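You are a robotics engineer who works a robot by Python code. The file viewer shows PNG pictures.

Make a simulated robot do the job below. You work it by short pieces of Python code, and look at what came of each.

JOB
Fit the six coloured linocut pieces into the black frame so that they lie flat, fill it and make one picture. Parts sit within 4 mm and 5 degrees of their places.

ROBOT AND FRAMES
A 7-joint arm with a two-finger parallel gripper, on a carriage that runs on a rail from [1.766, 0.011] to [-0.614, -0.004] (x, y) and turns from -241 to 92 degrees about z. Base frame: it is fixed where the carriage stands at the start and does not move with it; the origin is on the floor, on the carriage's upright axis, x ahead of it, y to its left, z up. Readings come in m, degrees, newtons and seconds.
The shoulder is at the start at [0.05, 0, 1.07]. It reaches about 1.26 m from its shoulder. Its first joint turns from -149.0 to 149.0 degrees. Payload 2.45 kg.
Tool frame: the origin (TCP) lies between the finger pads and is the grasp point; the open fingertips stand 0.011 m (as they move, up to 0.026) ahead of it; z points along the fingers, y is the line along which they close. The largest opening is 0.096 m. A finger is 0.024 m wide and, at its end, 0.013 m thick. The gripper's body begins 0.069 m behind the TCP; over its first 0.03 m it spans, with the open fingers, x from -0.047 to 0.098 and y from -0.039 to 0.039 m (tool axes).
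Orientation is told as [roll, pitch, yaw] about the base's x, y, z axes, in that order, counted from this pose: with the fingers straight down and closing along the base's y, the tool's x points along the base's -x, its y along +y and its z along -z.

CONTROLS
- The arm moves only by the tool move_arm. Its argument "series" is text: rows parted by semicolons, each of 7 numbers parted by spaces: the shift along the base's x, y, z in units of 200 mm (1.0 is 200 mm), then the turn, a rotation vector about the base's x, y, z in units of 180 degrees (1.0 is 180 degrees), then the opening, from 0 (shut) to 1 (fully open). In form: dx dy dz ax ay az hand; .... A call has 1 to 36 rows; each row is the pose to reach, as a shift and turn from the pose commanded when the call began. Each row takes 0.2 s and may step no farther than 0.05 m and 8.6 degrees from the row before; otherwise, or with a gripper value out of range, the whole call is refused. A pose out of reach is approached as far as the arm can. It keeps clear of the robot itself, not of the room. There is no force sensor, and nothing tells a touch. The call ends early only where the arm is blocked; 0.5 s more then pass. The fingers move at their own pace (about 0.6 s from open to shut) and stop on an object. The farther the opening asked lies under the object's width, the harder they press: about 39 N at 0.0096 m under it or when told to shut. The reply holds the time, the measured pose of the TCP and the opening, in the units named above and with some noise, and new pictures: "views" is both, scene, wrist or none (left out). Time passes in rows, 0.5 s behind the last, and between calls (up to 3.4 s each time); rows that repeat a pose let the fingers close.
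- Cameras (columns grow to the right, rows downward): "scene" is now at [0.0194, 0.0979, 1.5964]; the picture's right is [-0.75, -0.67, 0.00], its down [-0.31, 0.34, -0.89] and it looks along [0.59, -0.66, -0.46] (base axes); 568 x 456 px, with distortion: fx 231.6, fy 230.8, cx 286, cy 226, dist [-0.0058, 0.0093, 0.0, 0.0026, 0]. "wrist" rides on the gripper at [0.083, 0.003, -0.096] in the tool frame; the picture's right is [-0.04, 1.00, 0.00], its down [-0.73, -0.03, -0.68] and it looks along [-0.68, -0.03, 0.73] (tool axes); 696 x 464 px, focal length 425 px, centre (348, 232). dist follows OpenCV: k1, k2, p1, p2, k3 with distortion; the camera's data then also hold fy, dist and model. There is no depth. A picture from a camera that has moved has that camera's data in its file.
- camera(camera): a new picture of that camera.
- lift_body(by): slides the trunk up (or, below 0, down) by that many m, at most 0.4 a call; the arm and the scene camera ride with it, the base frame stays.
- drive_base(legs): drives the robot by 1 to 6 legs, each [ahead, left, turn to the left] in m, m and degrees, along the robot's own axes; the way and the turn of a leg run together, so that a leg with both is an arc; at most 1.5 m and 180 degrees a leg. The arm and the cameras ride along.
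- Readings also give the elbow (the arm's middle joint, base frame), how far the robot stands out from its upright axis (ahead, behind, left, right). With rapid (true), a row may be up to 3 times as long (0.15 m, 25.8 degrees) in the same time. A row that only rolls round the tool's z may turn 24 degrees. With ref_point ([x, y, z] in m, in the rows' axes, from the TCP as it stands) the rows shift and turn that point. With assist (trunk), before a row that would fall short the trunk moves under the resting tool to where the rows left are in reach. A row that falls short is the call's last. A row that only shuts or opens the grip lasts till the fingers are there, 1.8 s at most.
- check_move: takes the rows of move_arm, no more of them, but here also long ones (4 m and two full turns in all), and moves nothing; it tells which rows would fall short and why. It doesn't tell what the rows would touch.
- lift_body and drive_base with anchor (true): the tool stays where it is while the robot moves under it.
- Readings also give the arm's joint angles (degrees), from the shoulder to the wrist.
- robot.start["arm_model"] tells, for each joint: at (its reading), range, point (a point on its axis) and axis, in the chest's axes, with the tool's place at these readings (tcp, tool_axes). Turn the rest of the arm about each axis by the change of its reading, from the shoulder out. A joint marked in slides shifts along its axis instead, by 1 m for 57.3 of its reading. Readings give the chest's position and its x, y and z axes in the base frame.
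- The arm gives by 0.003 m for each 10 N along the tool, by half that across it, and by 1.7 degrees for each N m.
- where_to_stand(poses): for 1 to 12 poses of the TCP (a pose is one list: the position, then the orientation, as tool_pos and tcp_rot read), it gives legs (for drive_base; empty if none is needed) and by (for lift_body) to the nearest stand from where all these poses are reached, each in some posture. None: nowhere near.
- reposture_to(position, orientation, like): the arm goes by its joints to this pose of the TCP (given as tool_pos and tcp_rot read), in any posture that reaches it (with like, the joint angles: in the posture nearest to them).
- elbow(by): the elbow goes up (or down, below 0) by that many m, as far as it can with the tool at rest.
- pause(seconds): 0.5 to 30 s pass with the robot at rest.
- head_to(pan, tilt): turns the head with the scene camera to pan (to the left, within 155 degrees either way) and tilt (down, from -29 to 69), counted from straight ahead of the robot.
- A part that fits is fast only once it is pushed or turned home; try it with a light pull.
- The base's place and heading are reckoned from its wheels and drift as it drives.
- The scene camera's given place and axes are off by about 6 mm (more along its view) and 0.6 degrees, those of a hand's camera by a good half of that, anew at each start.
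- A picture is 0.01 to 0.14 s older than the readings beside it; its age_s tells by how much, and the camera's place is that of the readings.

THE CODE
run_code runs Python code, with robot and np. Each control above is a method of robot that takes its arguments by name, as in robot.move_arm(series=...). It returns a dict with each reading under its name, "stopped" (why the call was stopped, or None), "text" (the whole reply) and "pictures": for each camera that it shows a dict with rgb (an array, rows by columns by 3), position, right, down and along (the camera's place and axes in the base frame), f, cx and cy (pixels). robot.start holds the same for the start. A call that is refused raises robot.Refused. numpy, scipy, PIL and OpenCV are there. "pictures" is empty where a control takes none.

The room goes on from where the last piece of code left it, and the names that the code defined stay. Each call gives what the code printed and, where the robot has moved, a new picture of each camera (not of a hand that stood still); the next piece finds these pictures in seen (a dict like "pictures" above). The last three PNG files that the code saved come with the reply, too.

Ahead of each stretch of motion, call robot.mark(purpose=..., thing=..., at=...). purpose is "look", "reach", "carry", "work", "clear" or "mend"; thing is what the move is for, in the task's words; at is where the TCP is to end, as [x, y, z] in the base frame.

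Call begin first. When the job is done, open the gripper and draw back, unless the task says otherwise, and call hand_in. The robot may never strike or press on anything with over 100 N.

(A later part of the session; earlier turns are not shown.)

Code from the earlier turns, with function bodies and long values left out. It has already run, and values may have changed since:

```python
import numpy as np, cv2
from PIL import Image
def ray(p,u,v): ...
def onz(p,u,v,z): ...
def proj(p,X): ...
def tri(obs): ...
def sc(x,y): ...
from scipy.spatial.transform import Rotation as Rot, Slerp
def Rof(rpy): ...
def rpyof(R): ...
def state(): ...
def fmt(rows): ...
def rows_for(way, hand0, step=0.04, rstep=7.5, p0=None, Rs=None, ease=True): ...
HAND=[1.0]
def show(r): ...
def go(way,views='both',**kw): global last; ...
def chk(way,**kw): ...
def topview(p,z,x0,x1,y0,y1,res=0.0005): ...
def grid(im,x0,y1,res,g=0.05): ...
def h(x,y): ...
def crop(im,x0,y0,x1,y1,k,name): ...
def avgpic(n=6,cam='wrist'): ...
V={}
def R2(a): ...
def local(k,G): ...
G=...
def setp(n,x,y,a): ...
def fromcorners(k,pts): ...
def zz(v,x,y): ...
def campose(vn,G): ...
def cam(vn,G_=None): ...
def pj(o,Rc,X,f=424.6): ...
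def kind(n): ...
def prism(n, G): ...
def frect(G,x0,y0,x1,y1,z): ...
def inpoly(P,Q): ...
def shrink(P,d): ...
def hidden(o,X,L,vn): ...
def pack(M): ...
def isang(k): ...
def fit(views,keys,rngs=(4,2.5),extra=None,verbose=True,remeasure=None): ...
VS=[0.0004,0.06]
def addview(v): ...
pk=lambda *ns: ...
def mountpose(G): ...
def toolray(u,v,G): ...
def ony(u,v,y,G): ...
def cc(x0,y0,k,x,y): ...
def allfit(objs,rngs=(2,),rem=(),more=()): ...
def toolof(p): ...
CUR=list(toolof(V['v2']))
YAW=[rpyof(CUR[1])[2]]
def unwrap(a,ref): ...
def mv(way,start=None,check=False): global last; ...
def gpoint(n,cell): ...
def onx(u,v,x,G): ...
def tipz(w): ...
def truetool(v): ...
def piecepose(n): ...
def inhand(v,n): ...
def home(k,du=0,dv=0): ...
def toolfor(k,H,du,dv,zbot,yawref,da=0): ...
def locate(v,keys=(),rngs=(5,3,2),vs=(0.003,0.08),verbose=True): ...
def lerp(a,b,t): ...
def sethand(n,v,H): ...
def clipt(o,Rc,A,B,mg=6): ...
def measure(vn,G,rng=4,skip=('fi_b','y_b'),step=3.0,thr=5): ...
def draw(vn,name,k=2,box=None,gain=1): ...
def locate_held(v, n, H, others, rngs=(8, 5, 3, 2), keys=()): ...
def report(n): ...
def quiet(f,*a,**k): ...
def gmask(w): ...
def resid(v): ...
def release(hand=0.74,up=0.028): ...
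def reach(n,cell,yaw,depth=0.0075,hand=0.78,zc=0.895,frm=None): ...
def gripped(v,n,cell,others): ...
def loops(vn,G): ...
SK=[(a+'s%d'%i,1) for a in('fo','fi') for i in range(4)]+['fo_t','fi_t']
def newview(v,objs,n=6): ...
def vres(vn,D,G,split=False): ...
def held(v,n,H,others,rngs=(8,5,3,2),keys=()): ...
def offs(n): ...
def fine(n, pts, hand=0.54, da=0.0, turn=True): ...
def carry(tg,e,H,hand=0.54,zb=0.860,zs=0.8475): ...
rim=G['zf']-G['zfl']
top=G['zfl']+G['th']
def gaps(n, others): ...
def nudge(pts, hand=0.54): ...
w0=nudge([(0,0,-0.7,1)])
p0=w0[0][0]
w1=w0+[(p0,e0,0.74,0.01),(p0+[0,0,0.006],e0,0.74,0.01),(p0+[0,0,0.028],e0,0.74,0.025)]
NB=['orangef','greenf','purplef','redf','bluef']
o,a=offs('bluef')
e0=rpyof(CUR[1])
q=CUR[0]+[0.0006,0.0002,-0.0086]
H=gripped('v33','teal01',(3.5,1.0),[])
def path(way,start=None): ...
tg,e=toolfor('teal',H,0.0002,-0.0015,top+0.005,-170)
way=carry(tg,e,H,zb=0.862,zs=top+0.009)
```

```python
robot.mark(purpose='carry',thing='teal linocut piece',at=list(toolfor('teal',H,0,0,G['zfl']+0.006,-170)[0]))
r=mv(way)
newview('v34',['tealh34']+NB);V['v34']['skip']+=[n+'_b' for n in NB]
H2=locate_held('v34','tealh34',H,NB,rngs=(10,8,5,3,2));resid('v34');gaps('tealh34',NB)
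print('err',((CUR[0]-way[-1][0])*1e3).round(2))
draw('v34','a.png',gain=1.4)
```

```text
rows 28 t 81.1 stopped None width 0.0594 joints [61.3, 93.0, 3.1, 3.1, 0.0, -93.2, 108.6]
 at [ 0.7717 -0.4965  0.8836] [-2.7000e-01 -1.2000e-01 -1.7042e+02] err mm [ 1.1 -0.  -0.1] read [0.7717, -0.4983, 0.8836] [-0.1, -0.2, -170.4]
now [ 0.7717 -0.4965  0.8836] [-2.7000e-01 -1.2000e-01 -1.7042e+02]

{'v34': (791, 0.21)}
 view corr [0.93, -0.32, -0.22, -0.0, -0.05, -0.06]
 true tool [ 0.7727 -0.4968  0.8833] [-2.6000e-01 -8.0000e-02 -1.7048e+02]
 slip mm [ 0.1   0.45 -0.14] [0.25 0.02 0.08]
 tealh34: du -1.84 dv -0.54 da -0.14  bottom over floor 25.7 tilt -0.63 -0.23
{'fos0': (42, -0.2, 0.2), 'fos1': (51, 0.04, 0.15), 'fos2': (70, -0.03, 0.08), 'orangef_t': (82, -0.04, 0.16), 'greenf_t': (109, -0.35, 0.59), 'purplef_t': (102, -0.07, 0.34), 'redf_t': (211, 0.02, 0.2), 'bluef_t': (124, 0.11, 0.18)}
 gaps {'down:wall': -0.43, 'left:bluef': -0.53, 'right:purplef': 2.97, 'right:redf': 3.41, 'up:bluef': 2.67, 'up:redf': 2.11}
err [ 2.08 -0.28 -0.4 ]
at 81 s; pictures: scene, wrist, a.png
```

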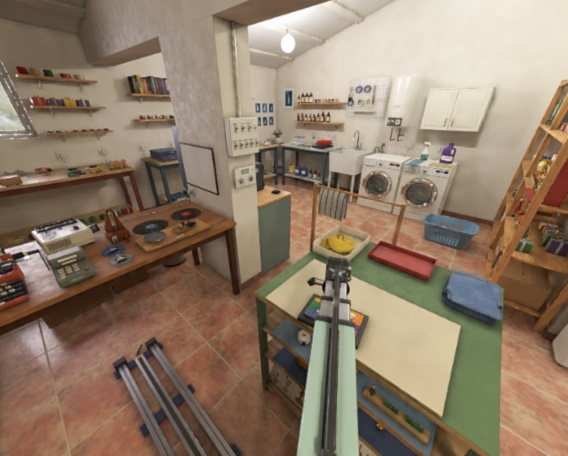

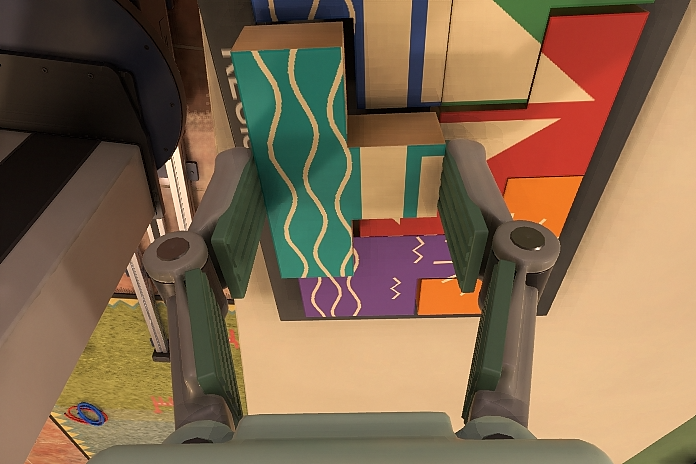

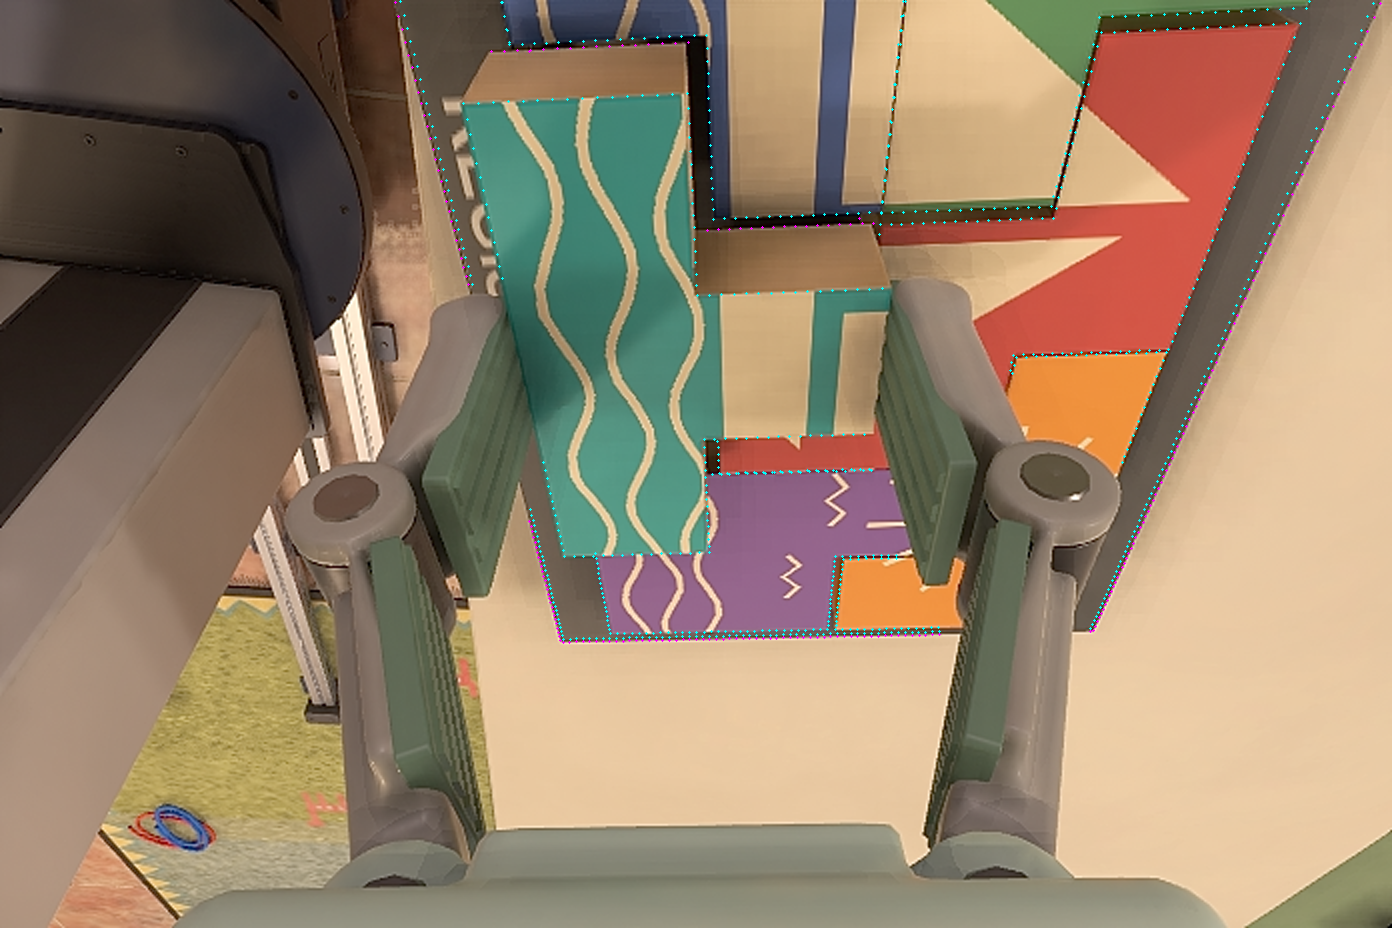

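```python
H=H2
way=nudge([(1.4,0.2,-3.0,3)])
r=mv(way)
newview('v35',['tealh35']+NB);V['v35']['skip']+=[n+'_b' for n in NB]
held('v35','tealh35',H,NB);gaps('tealh35',NB);resid('v35')
print('err',((CUR[0]-way[-1][0])*1e3).round(2))
```

```text
rows 3 t 82.1 stopped None width 0.0594 joints [61.5, 92.7, 3.1, 3.1, 0.0, -92.9, 108.4]
 at [ 0.7698 -0.4961  0.8805] [-2.1000e-01 -4.0000e-02 -1.7039e+02] err mm [-1.5  1.   0.2] read [0.7692, -0.4972, 0.8808] [-0.1, -0.2, -170.3]
now [ 0.7698 -0.4961  0.8805] [-2.1000e-01 -4.0000e-02 -1.7039e+02]

{'v35': (792, 0.2)}
 view corr [1.36, -0.63, -0.02, 0.05, 0.02, -0.02]
 true tool [ 0.7711 -0.4967  0.8805] [-2.6000e-01 -5.0000e-02 -1.7041e+02]
 held top edges px [-0.54, -0.1, -0.14, -0.03, -0.14, -0.2, 0.03]
 tealh35: du -0.37 dv -0.87 da -0.06  bottom over floor 22.8 tilt -0.63 -0.20
 gaps {'down:wall': -0.7, 'left:bluef': 0.96, 'right:purplef': 1.51, 'right:redf': 1.99, 'up:bluef': 3.06, 'up:redf': 2.45}
{'fos0': (42, -0.19, 0.19), 'fos1': (52, 0.18, 0.18), 'fos2': (70, -0.04, 0.08), 'orangef_t': (83, 0.01, 0.15), 'greenf_t': (94, -0.48, 0.62), 'purplef_t': (103, -0.1, 0.39), 'redf_t': (219, 0.01, 0.18), 'bluef_t': (129, 0.11, 0.16)}
err [-0.16  0.51  0.16]
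at 82 s; pictures: scene, wrist
```

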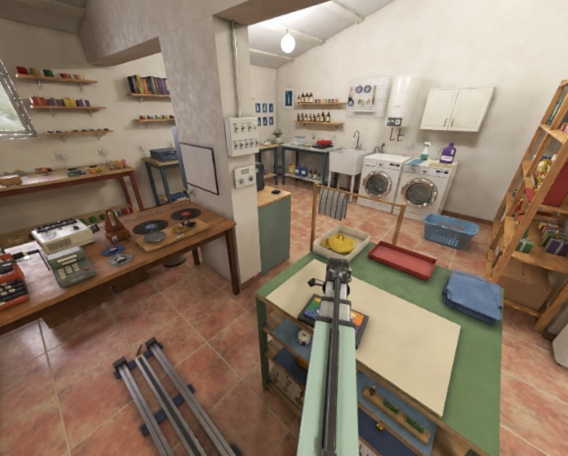

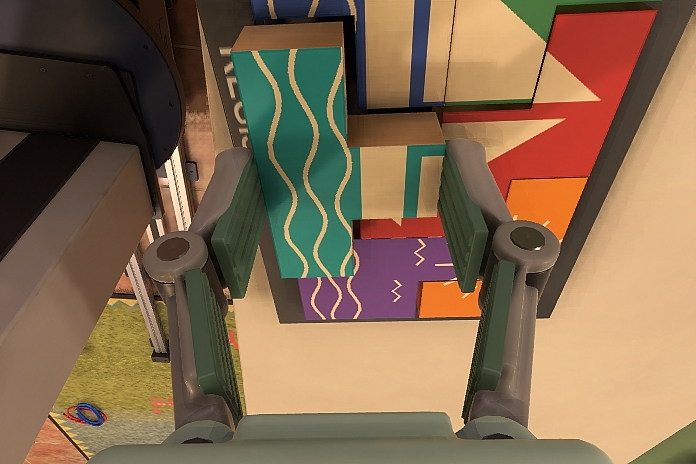

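```python
way=nudge([(0.2,0.4,-1.3,1),(0.2,0.8,-4.6,2)])
r=mv(way)
newview('v36',['tealh36']+NB);V['v36']['skip']+=[n+'_b' for n in NB]
held('v36','tealh36',H,NB);gaps('tealh36',NB);resid('v36')
print('err',((CUR[0]-way[-1][0])*1e3).round(2))
draw('v36','a.png',gain=1.4)
```

```text
rows 3 t 83.1 stopped None width 0.0594 joints [61.4, 92.3, 3.1, 3.1, 0.0, -92.4, 108.4]
 at [ 0.7705 -0.4972  0.8753] [-1.5000e-01 -2.0000e-02 -1.7039e+02] err mm [-0.6  0.3 -0.5] read [0.7722, -0.497, 0.8766] [-0.2, -0.2, -170.3]
now [ 0.7705 -0.4972  0.8753] [-1.5000e-01 -2.0000e-02 -1.7039e+02]

{'v36': (832, 0.2)}
 view corr [1.28, -0.18, 0.44, 0.05, 0.05, -0.05]
 true tool [ 0.7717 -0.4973  0.8759] [-2.1000e-01 -7.0000e-02 -1.7044e+02]
 held top edges px [-0.74, 0.05, 0.51, -0.02, -0.15, -0.2, 0.1]
 tealh36: du -0.77 dv -0.20 da -0.10  bottom over floor 18.2 tilt -0.59 -0.21
 gaps {'down:wall': -0.05, 'left:bluef': 0.55, 'right:purplef': 1.91, 'right:redf': 2.37, 'up:bluef': 2.35, 'up:redf': 1.76}
{'fos0': (40, -0.13, 0.13), 'fos1': (51, 0.19, 0.19), 'fos2': (70, -0.02, 0.05), 'orangef_t': (83, 0.06, 0.14), 'greenf_t': (133, 0.16, 0.55), 'purplef_t': (96, -0.04, 0.43), 'redf_t': (224, 0.04, 0.19), 'bluef_t': (135, 0.07, 0.15)}
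err [ 0.57  0.24 -0.01]
at 83 s; pictures: scene, wrist, a.png
```

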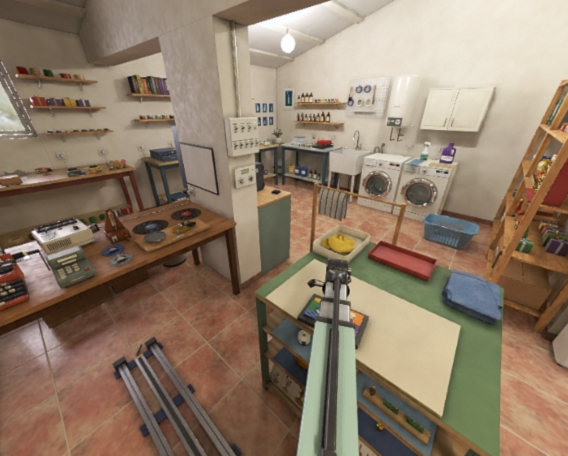

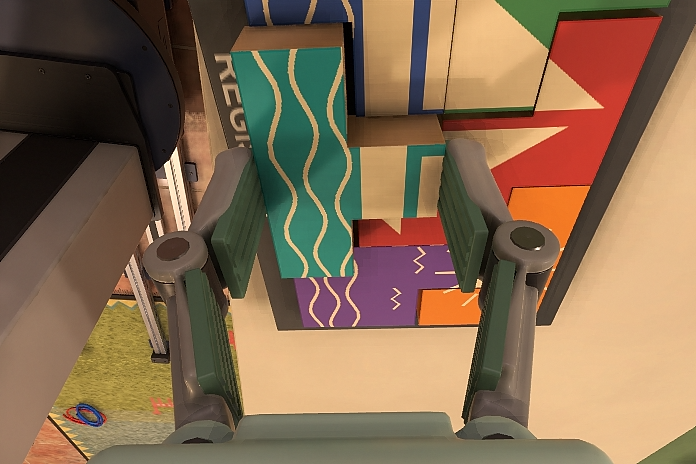

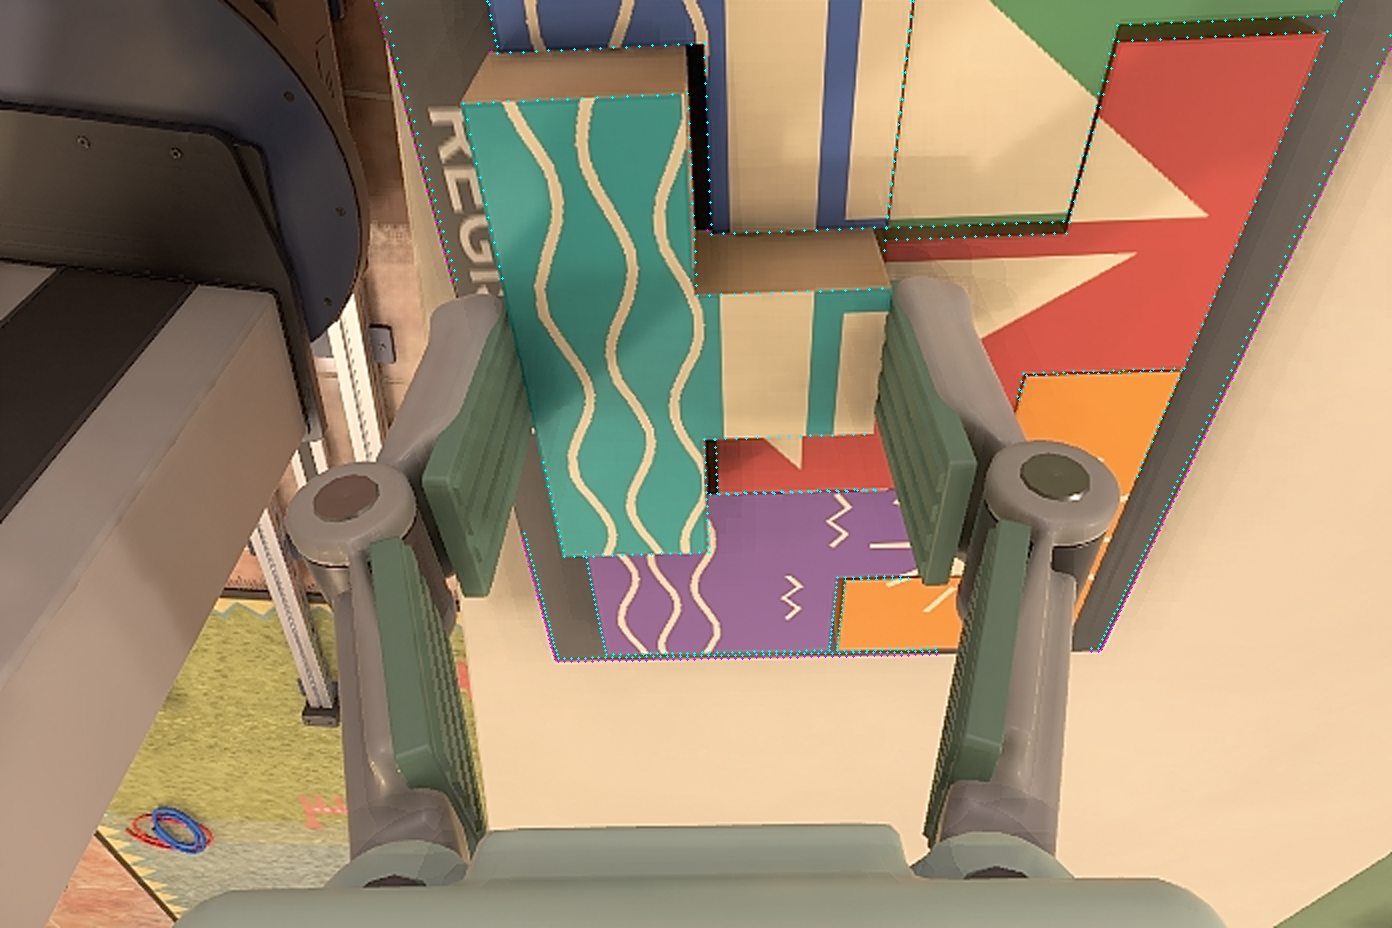

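```python
way=nudge([(0.4,1.1,-3,1),(0.5,1.1,-6,1),(0.5,1.1,-11.6,3)])
r=mv(way)
newview('v37',['tealh37']+NB);V['v37']['skip']+=[n+'_b' for n in NB]
held('v37','tealh37',H,NB);gaps('tealh37',NB);resid('v37')
print('err',((CUR[0]-way[-1][0])*1e3).round(2))
draw('v37','a.png',gain=1.4)
```

```text
rows 5 t 84.4 stopped None width 0.0594 joints [61.6, 91.1, 3.1, 3.1, 0.0, -91.2, 108.3]
 at [ 0.7708 -0.4985  0.8647] [-1.2000e-01  5.0000e-02 -1.7044e+02] err mm [-0.6 -0.1  0.5] read [0.7691, -0.4993, 0.8646] [-0.1, -0.2, -170.3]
now [ 0.7708 -0.4985  0.8647] [-1.2000e-01  5.0000e-02 -1.7044e+02]

{'v37': (928, 0.23)}
 view corr [0.56, -0.59, 0.17, 0.04, 0.06, -0.01]
 true tool [ 0.7712 -0.499   0.865 ] [-1.6000e-01 -1.0000e-02 -1.7045e+02]
 held top edges px [-0.78, -0.07, 0.68, 0.14, -0.11, 0.73, -0.09]
 tealh37: du -0.08 dv 1.49 da -0.11  bottom over floor 7.4 tilt -0.53 -0.16
 gaps {'down:wall': 1.65, 'left:bluef': 1.22, 'right:purplef': 1.23, 'right:redf': 1.68, 'up:bluef': 0.64, 'up:redf': 0.05}
{'fos0': (39, -0.16, 0.16), 'fos1': (51, 0.11, 0.12), 'fos2': (70, -0.06, 0.06), 'orangef_t': (116, 0.04, 0.13), 'greenf_t': (149, -0.11, 0.57), 'purplef_t': (125, -0.5, 0.75), 'redf_t': (235, 0.05, 0.21), 'bluef_t': (143, -0.01, 0.16)}
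err [-0.11 -0.6   0.74]
at 84 s; pictures: scene, wrist, a.png
```

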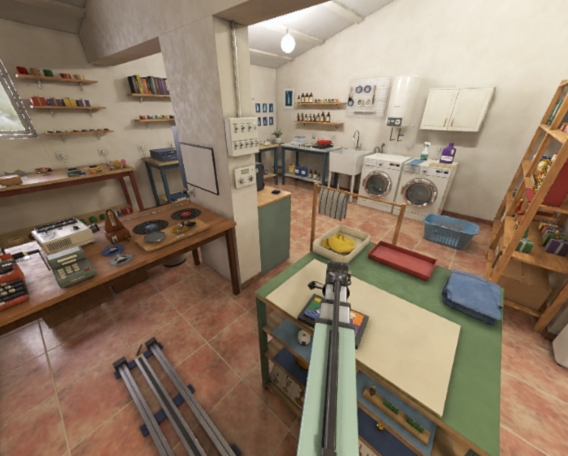

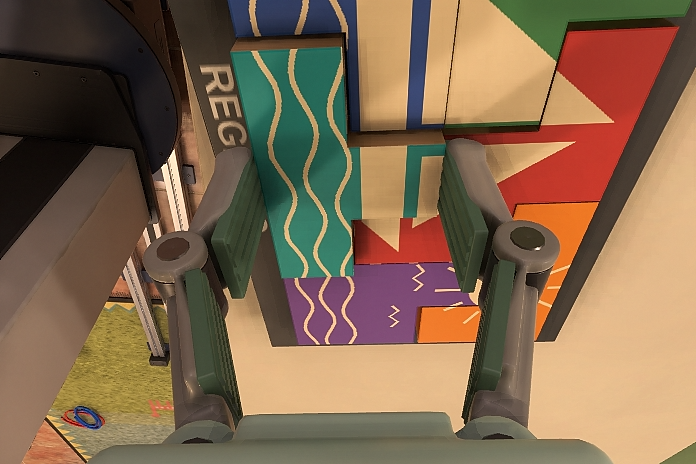

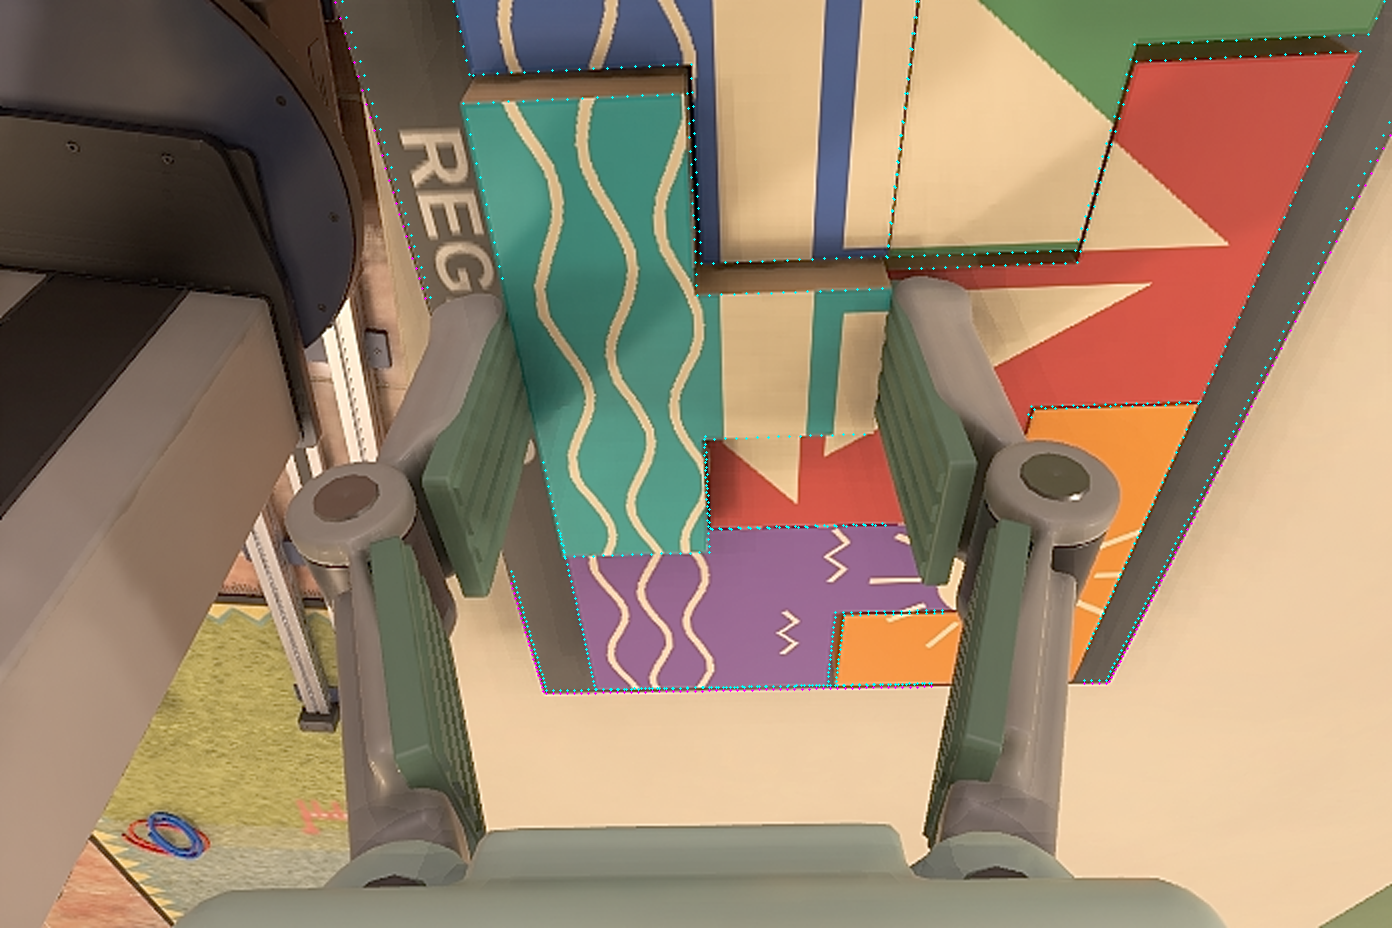

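```python
setp('tealf',G['tealh37.x'],G['tealh37.y'],G['tealh37.a'])
w0=nudge([(0,-0.9,-1.1,1)]);p0=w0[0][0];e0=w0[0][1]
w1=w0+[(p0,e0,0.74,0.01),(p0+[0,0,0.006],e0,0.74,0.01),(p0+[0,0,0.028],e0,0.78,0.025)]
robot.mark(purpose='clear',thing='teal linocut piece',at=list(w1[-1][0]))
r=mv(w1)
ALLF=NB+['tealf']
newview('v38',ALLF);V['v38']['skip']+=[n+'_b' for n in ALLF];V['v38']['only']=['f','orangef','redf','greenf']
locate('v38',rngs=(8,5,3,2));V['v38']['only']=['f']+ALLF
G['tealf.x'],G['tealf.y']=home('teal',0,0.0006)
locate('v38',pk('tealf'),rngs=(3,2));report('tealf');resid('v38')
draw('v38','a.png',gain=1.2)
Image.fromarray(V['v38']['rgb']).resize((696*2,464*2),Image.BICUBIC).save('b.png')
```

```text
rows 4 t 86.0 stopped None width 0.0744 joints [61.5, 93.8, 3.1, 3.1, 0.0, -93.8, 108.3]
 at [ 0.7701 -0.4993  0.892 ] [ 6.0000e-02 -2.0000e-02 -1.7029e+02] err mm [-1.  -1.2  0.1] read [0.7695, -0.4994, 0.8916] [0.2, 0.0, -170.4]
now [ 0.7701 -0.4993  0.892 ] [ 6.0000e-02 -2.0000e-02 -1.7029e+02]

{'v38': (564, 0.15)}
 view corr [1.1, 0.2, -0.59, 0.05, 0.02, -0.09]
 true tool [ 0.7711 -0.4989  0.8915] [ 1.0000e-02 -3.0000e-02 -1.7037e+02]
tealf.x 769.4(0.1); tealf.y -491.8(0.1); tealf.a -170.07(0.08)
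{'v38': (1050, 0.17)}
 view corr [1.12, 0.25, -0.49, 0.04, 0.0, -0.1]
 true tool [ 0.7711 -0.4989  0.8915] [ 2.0000e-02 -1.0000e-02 -1.7038e+02]
 tealf: du 0.14 dv 1.15 da 0.35  bottom over floor 0.0 
{'fos0': (70, -0.1, 0.1), 'fos1': (57, 0.04, 0.14), 'fos2': (44, -0.07, 0.08), 'orangef_t': (88, 0.0, 0.14), 'greenf_t': (82, -0.46, 0.56), 'purplef_t': (149, 0.02, 0.26), 'redf_t': (224, 0.01, 0.15), 'bluef_t': (95, 0.03, 0.17), 'tealf_t': (241, 0.05, 0.18)}
at 86 s; pictures: scene, wrist, a.png, b.png
```

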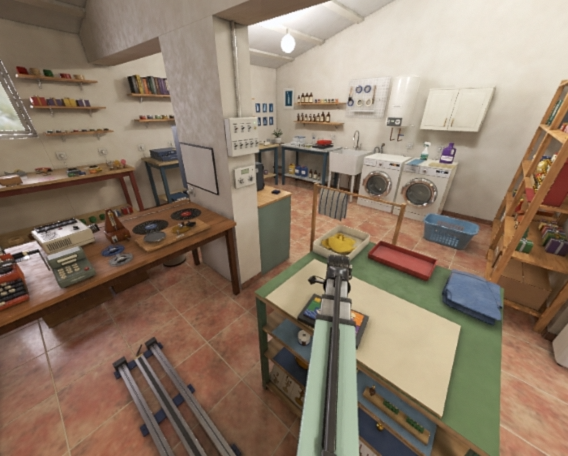

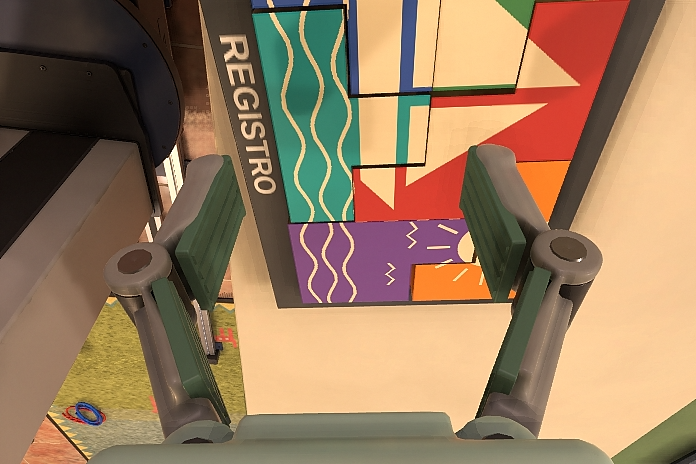

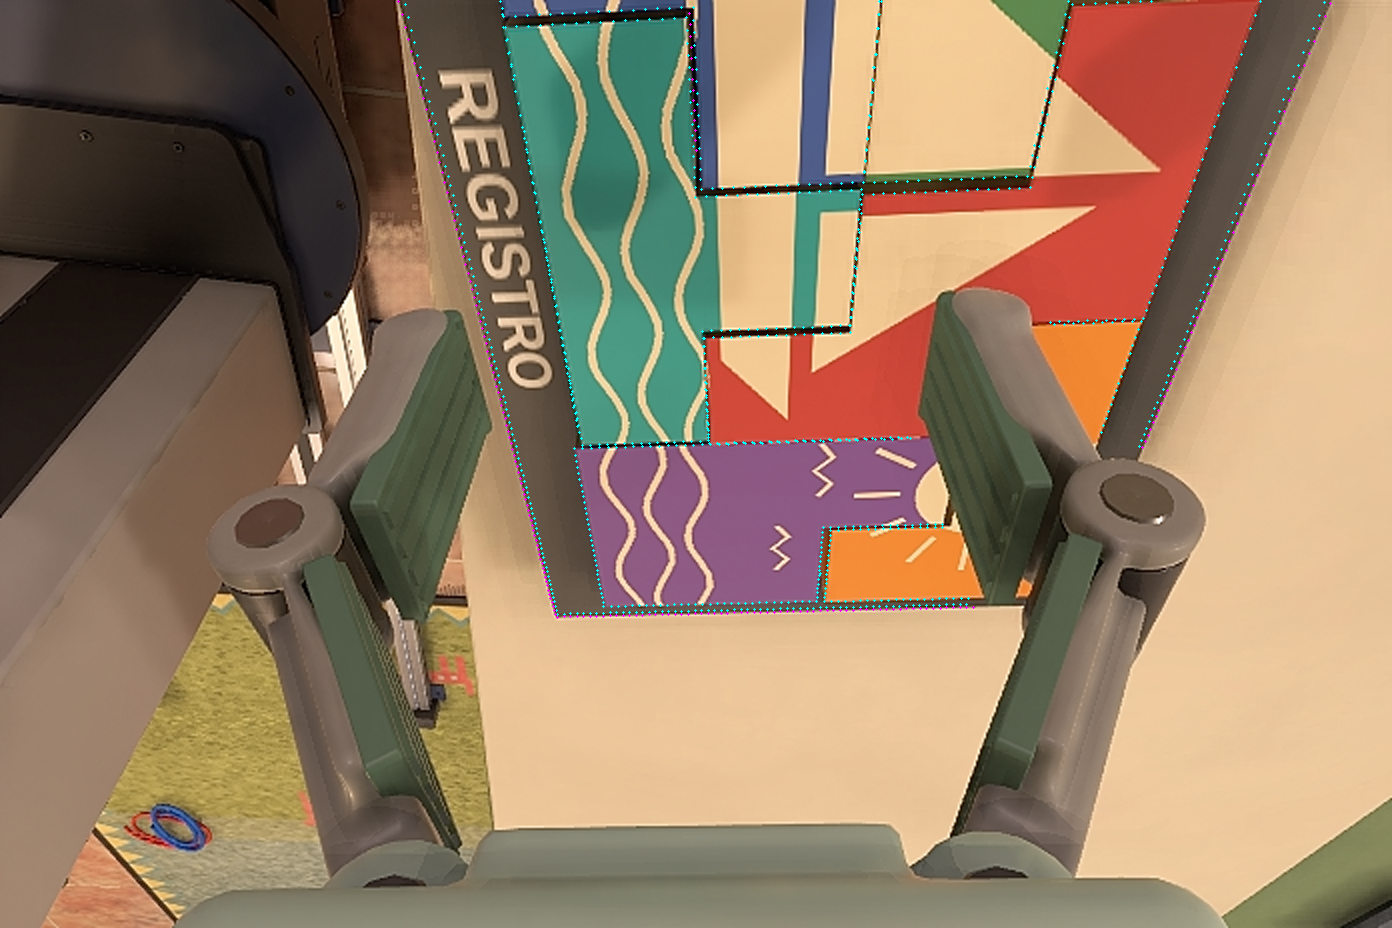

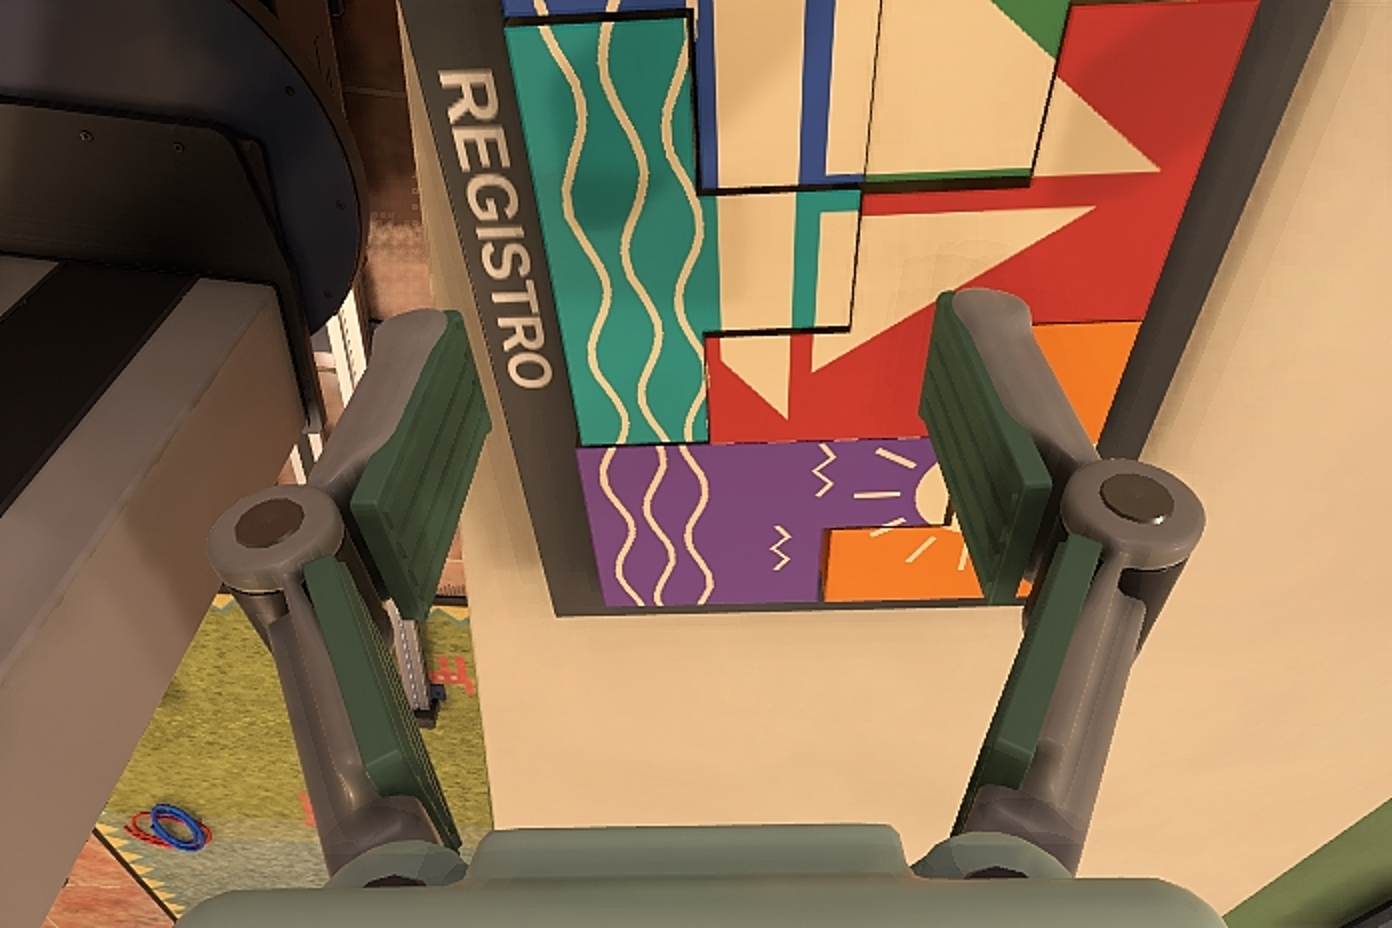

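```python
xy=np.array([G['fx'],G['fy']])+R2(G['fa'])@[-0.135,0];tg=np.array([*xy,1.05])
a=CUR[0]+[0.005,0,0.03]
way=[(a,YAW[0],0.85,0.035),(lerp(a,tg,0.9),YAW[0],1.0,0.045),(tg,YAW[0],1.0,0.02)]
c_=robot.check_move(series=fmt(path(way)))['text'];print(c_)
if 'every row' in c_:
    robot.mark(purpose='clear',thing='the black frame with the six pieces',at=list(tg))
    r=mv(way)
    newview('v39',ALLF,n=8);V['v39']['skip']+=[n+'_b' for n in ALLF];V['v39']['only']=['f']
    locate('v39',rngs=(8,5,3,2));V['v39']['only']=['f']+ALLF
    # free height and tilt for every piece, from the last two views
    HN=[kind(n)+'h99' for n in ALLF]
    for n,m in zip(ALLF,HN):
        for c,x in zip('xyzrpa',[G[n+'.x'],G[n+'.y'],G['zfl']+G['th'],0,0,G[n+'.a']]): G[m+'.'+c]=x
    for v in ['v38','v39']: V[v]['objs']=HN;V[v]['only']=['f']+HN;V[v]['skip']=list(SK)+[n+'_b' for n in HN]
    VS[:]=[0.002,0.08]
    fit(['v38','v39'],[m+'.'+c for m in HN for c in 'xyzrpa']+addview('v38')+addview('v39'),rngs=(2,1.5),verbose=False)
    for m in HN: report(m)
    cx,cy=G['fx'],G['fy']
    im=topview(cam('v39'),G['zfl']+G['th'],cx-0.16,cx+0.16,cy-0.16,cy+0.16,0.00025)
    M=cv2.getRotationMatrix2D((640,640),-G['fa'],1);im=cv2.warpAffine(im,M,(1280,1280))[280:1000,80:1200]
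    Image.fromarray(im).save('a.png')
    Image.fromarray(robot.camera(camera='scene')['pictures']['scene']['rgb'][210:456,240:520]).resize((280*4,246*4),Image.BICUBIC).save('b.png')
```

```text
every row is in reach
rows 6 t 87.7 stopped None width 0.0956 joints [51.0, 106.8, 6.3, 6.3, -0.4, -107.0, 118.8]
 at [ 0.907  -0.5053  1.0503] [-1.2000e-01 -3.9000e-01 -1.7044e+02] err mm [-1.7 -0.1  0.3] read [0.9057, -0.5068, 1.0494] [0.1, -0.4, -170.4]
now [ 0.907  -0.5053  1.0503] [-1.2000e-01 -3.9000e-01 -1.7044e+02]

{'v39': (313, 0.13)}
 view corr [0.75, -0.15, -1.26, -0.0, 0.01, -0.0]
 true tool [ 0.9077 -0.5055  1.049 ] [-1.2000e-01 -4.0000e-01 -1.7044e+02]
 orangeh99: du 0.73 dv 0.60 da 0.25  bottom over floor -0.1 tilt 0.08 0.04
 greenh99: du -1.04 dv 0.24 da -0.09  bottom over floor 1.3 tilt -0.14 0.23
 purpleh99: du 1.87 dv -0.55 da 0.20  bottom over floor -1.3 tilt 0.20 -0.52
 redh99: du 1.37 dv 0.56 da -0.14  bottom over floor -0.3 tilt 0.35 -0.65
 blueh99: du 0.04 dv 1.19 da 0.14  bottom over floor -0.8 tilt 0.35 0.26
 tealh99: du 0.57 dv 1.09 da 0.37  bottom over floor -0.5 tilt 0.09 -0.23
at 88 s; pictures: scene, wrist, a.png, b.png
```

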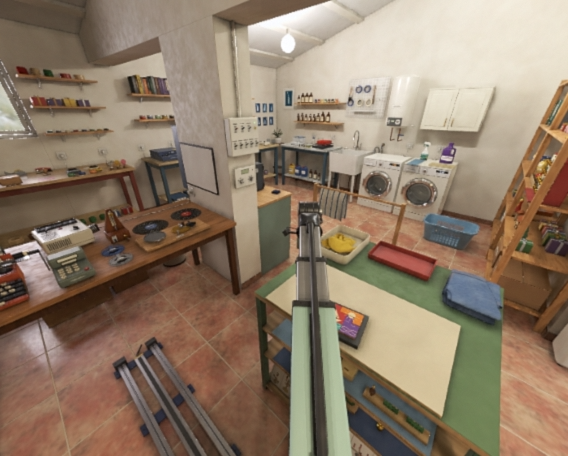

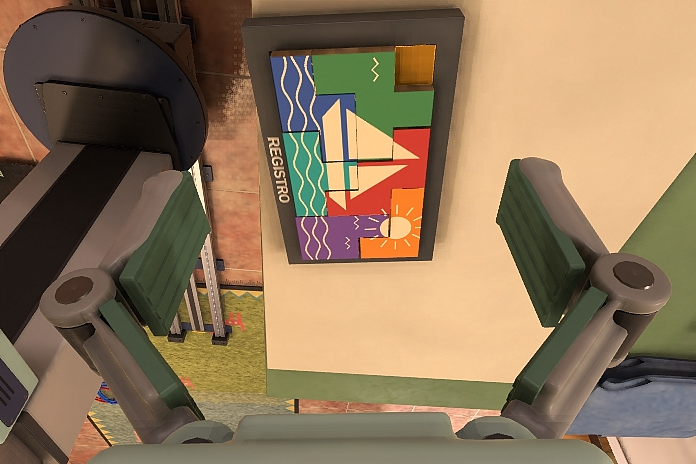

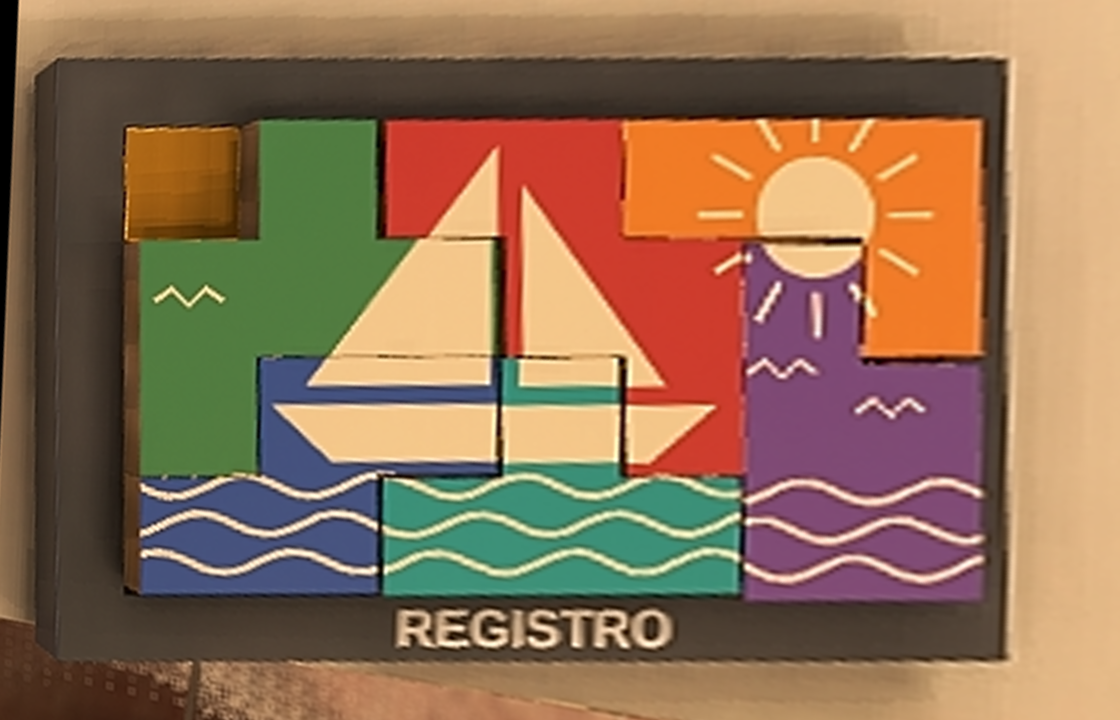

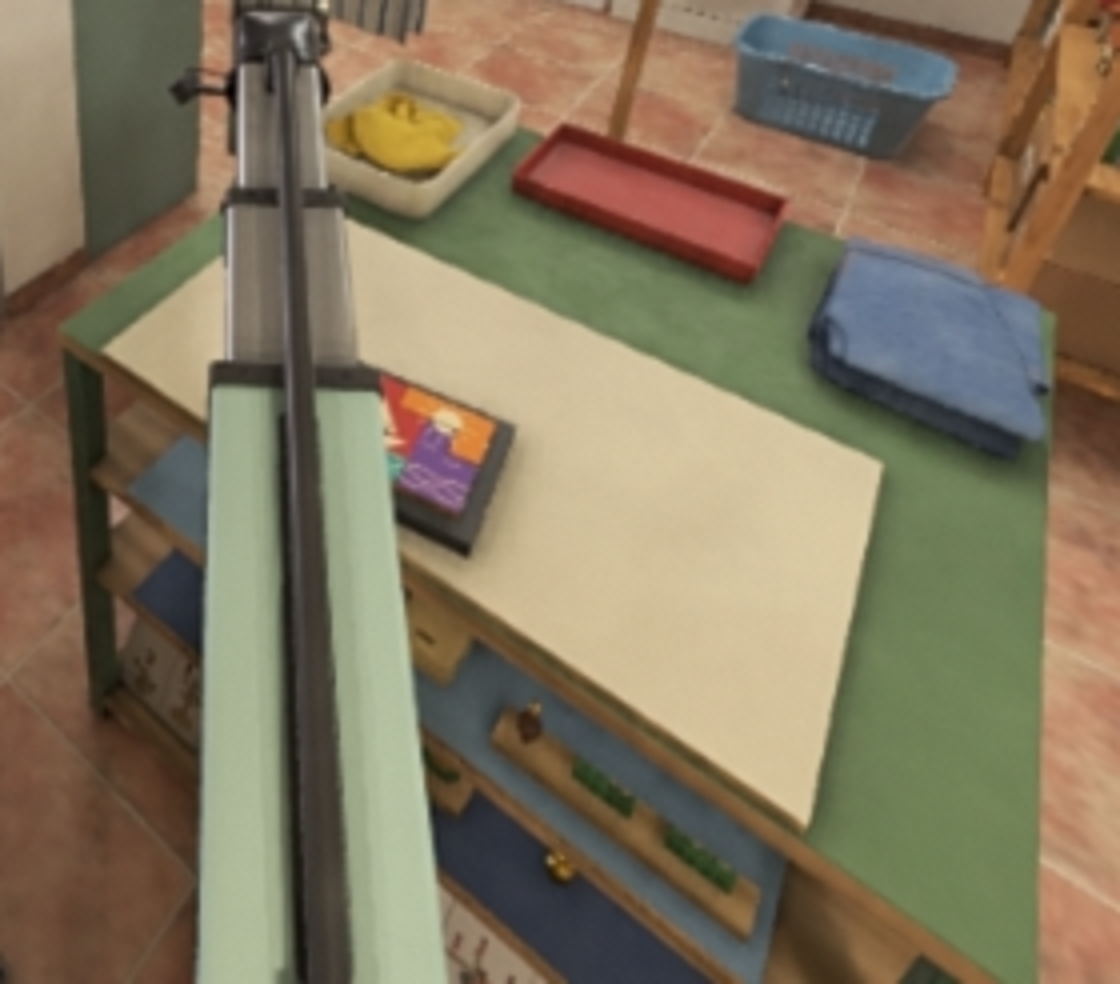

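Request:
hand_in()

```text
Handed in.
```

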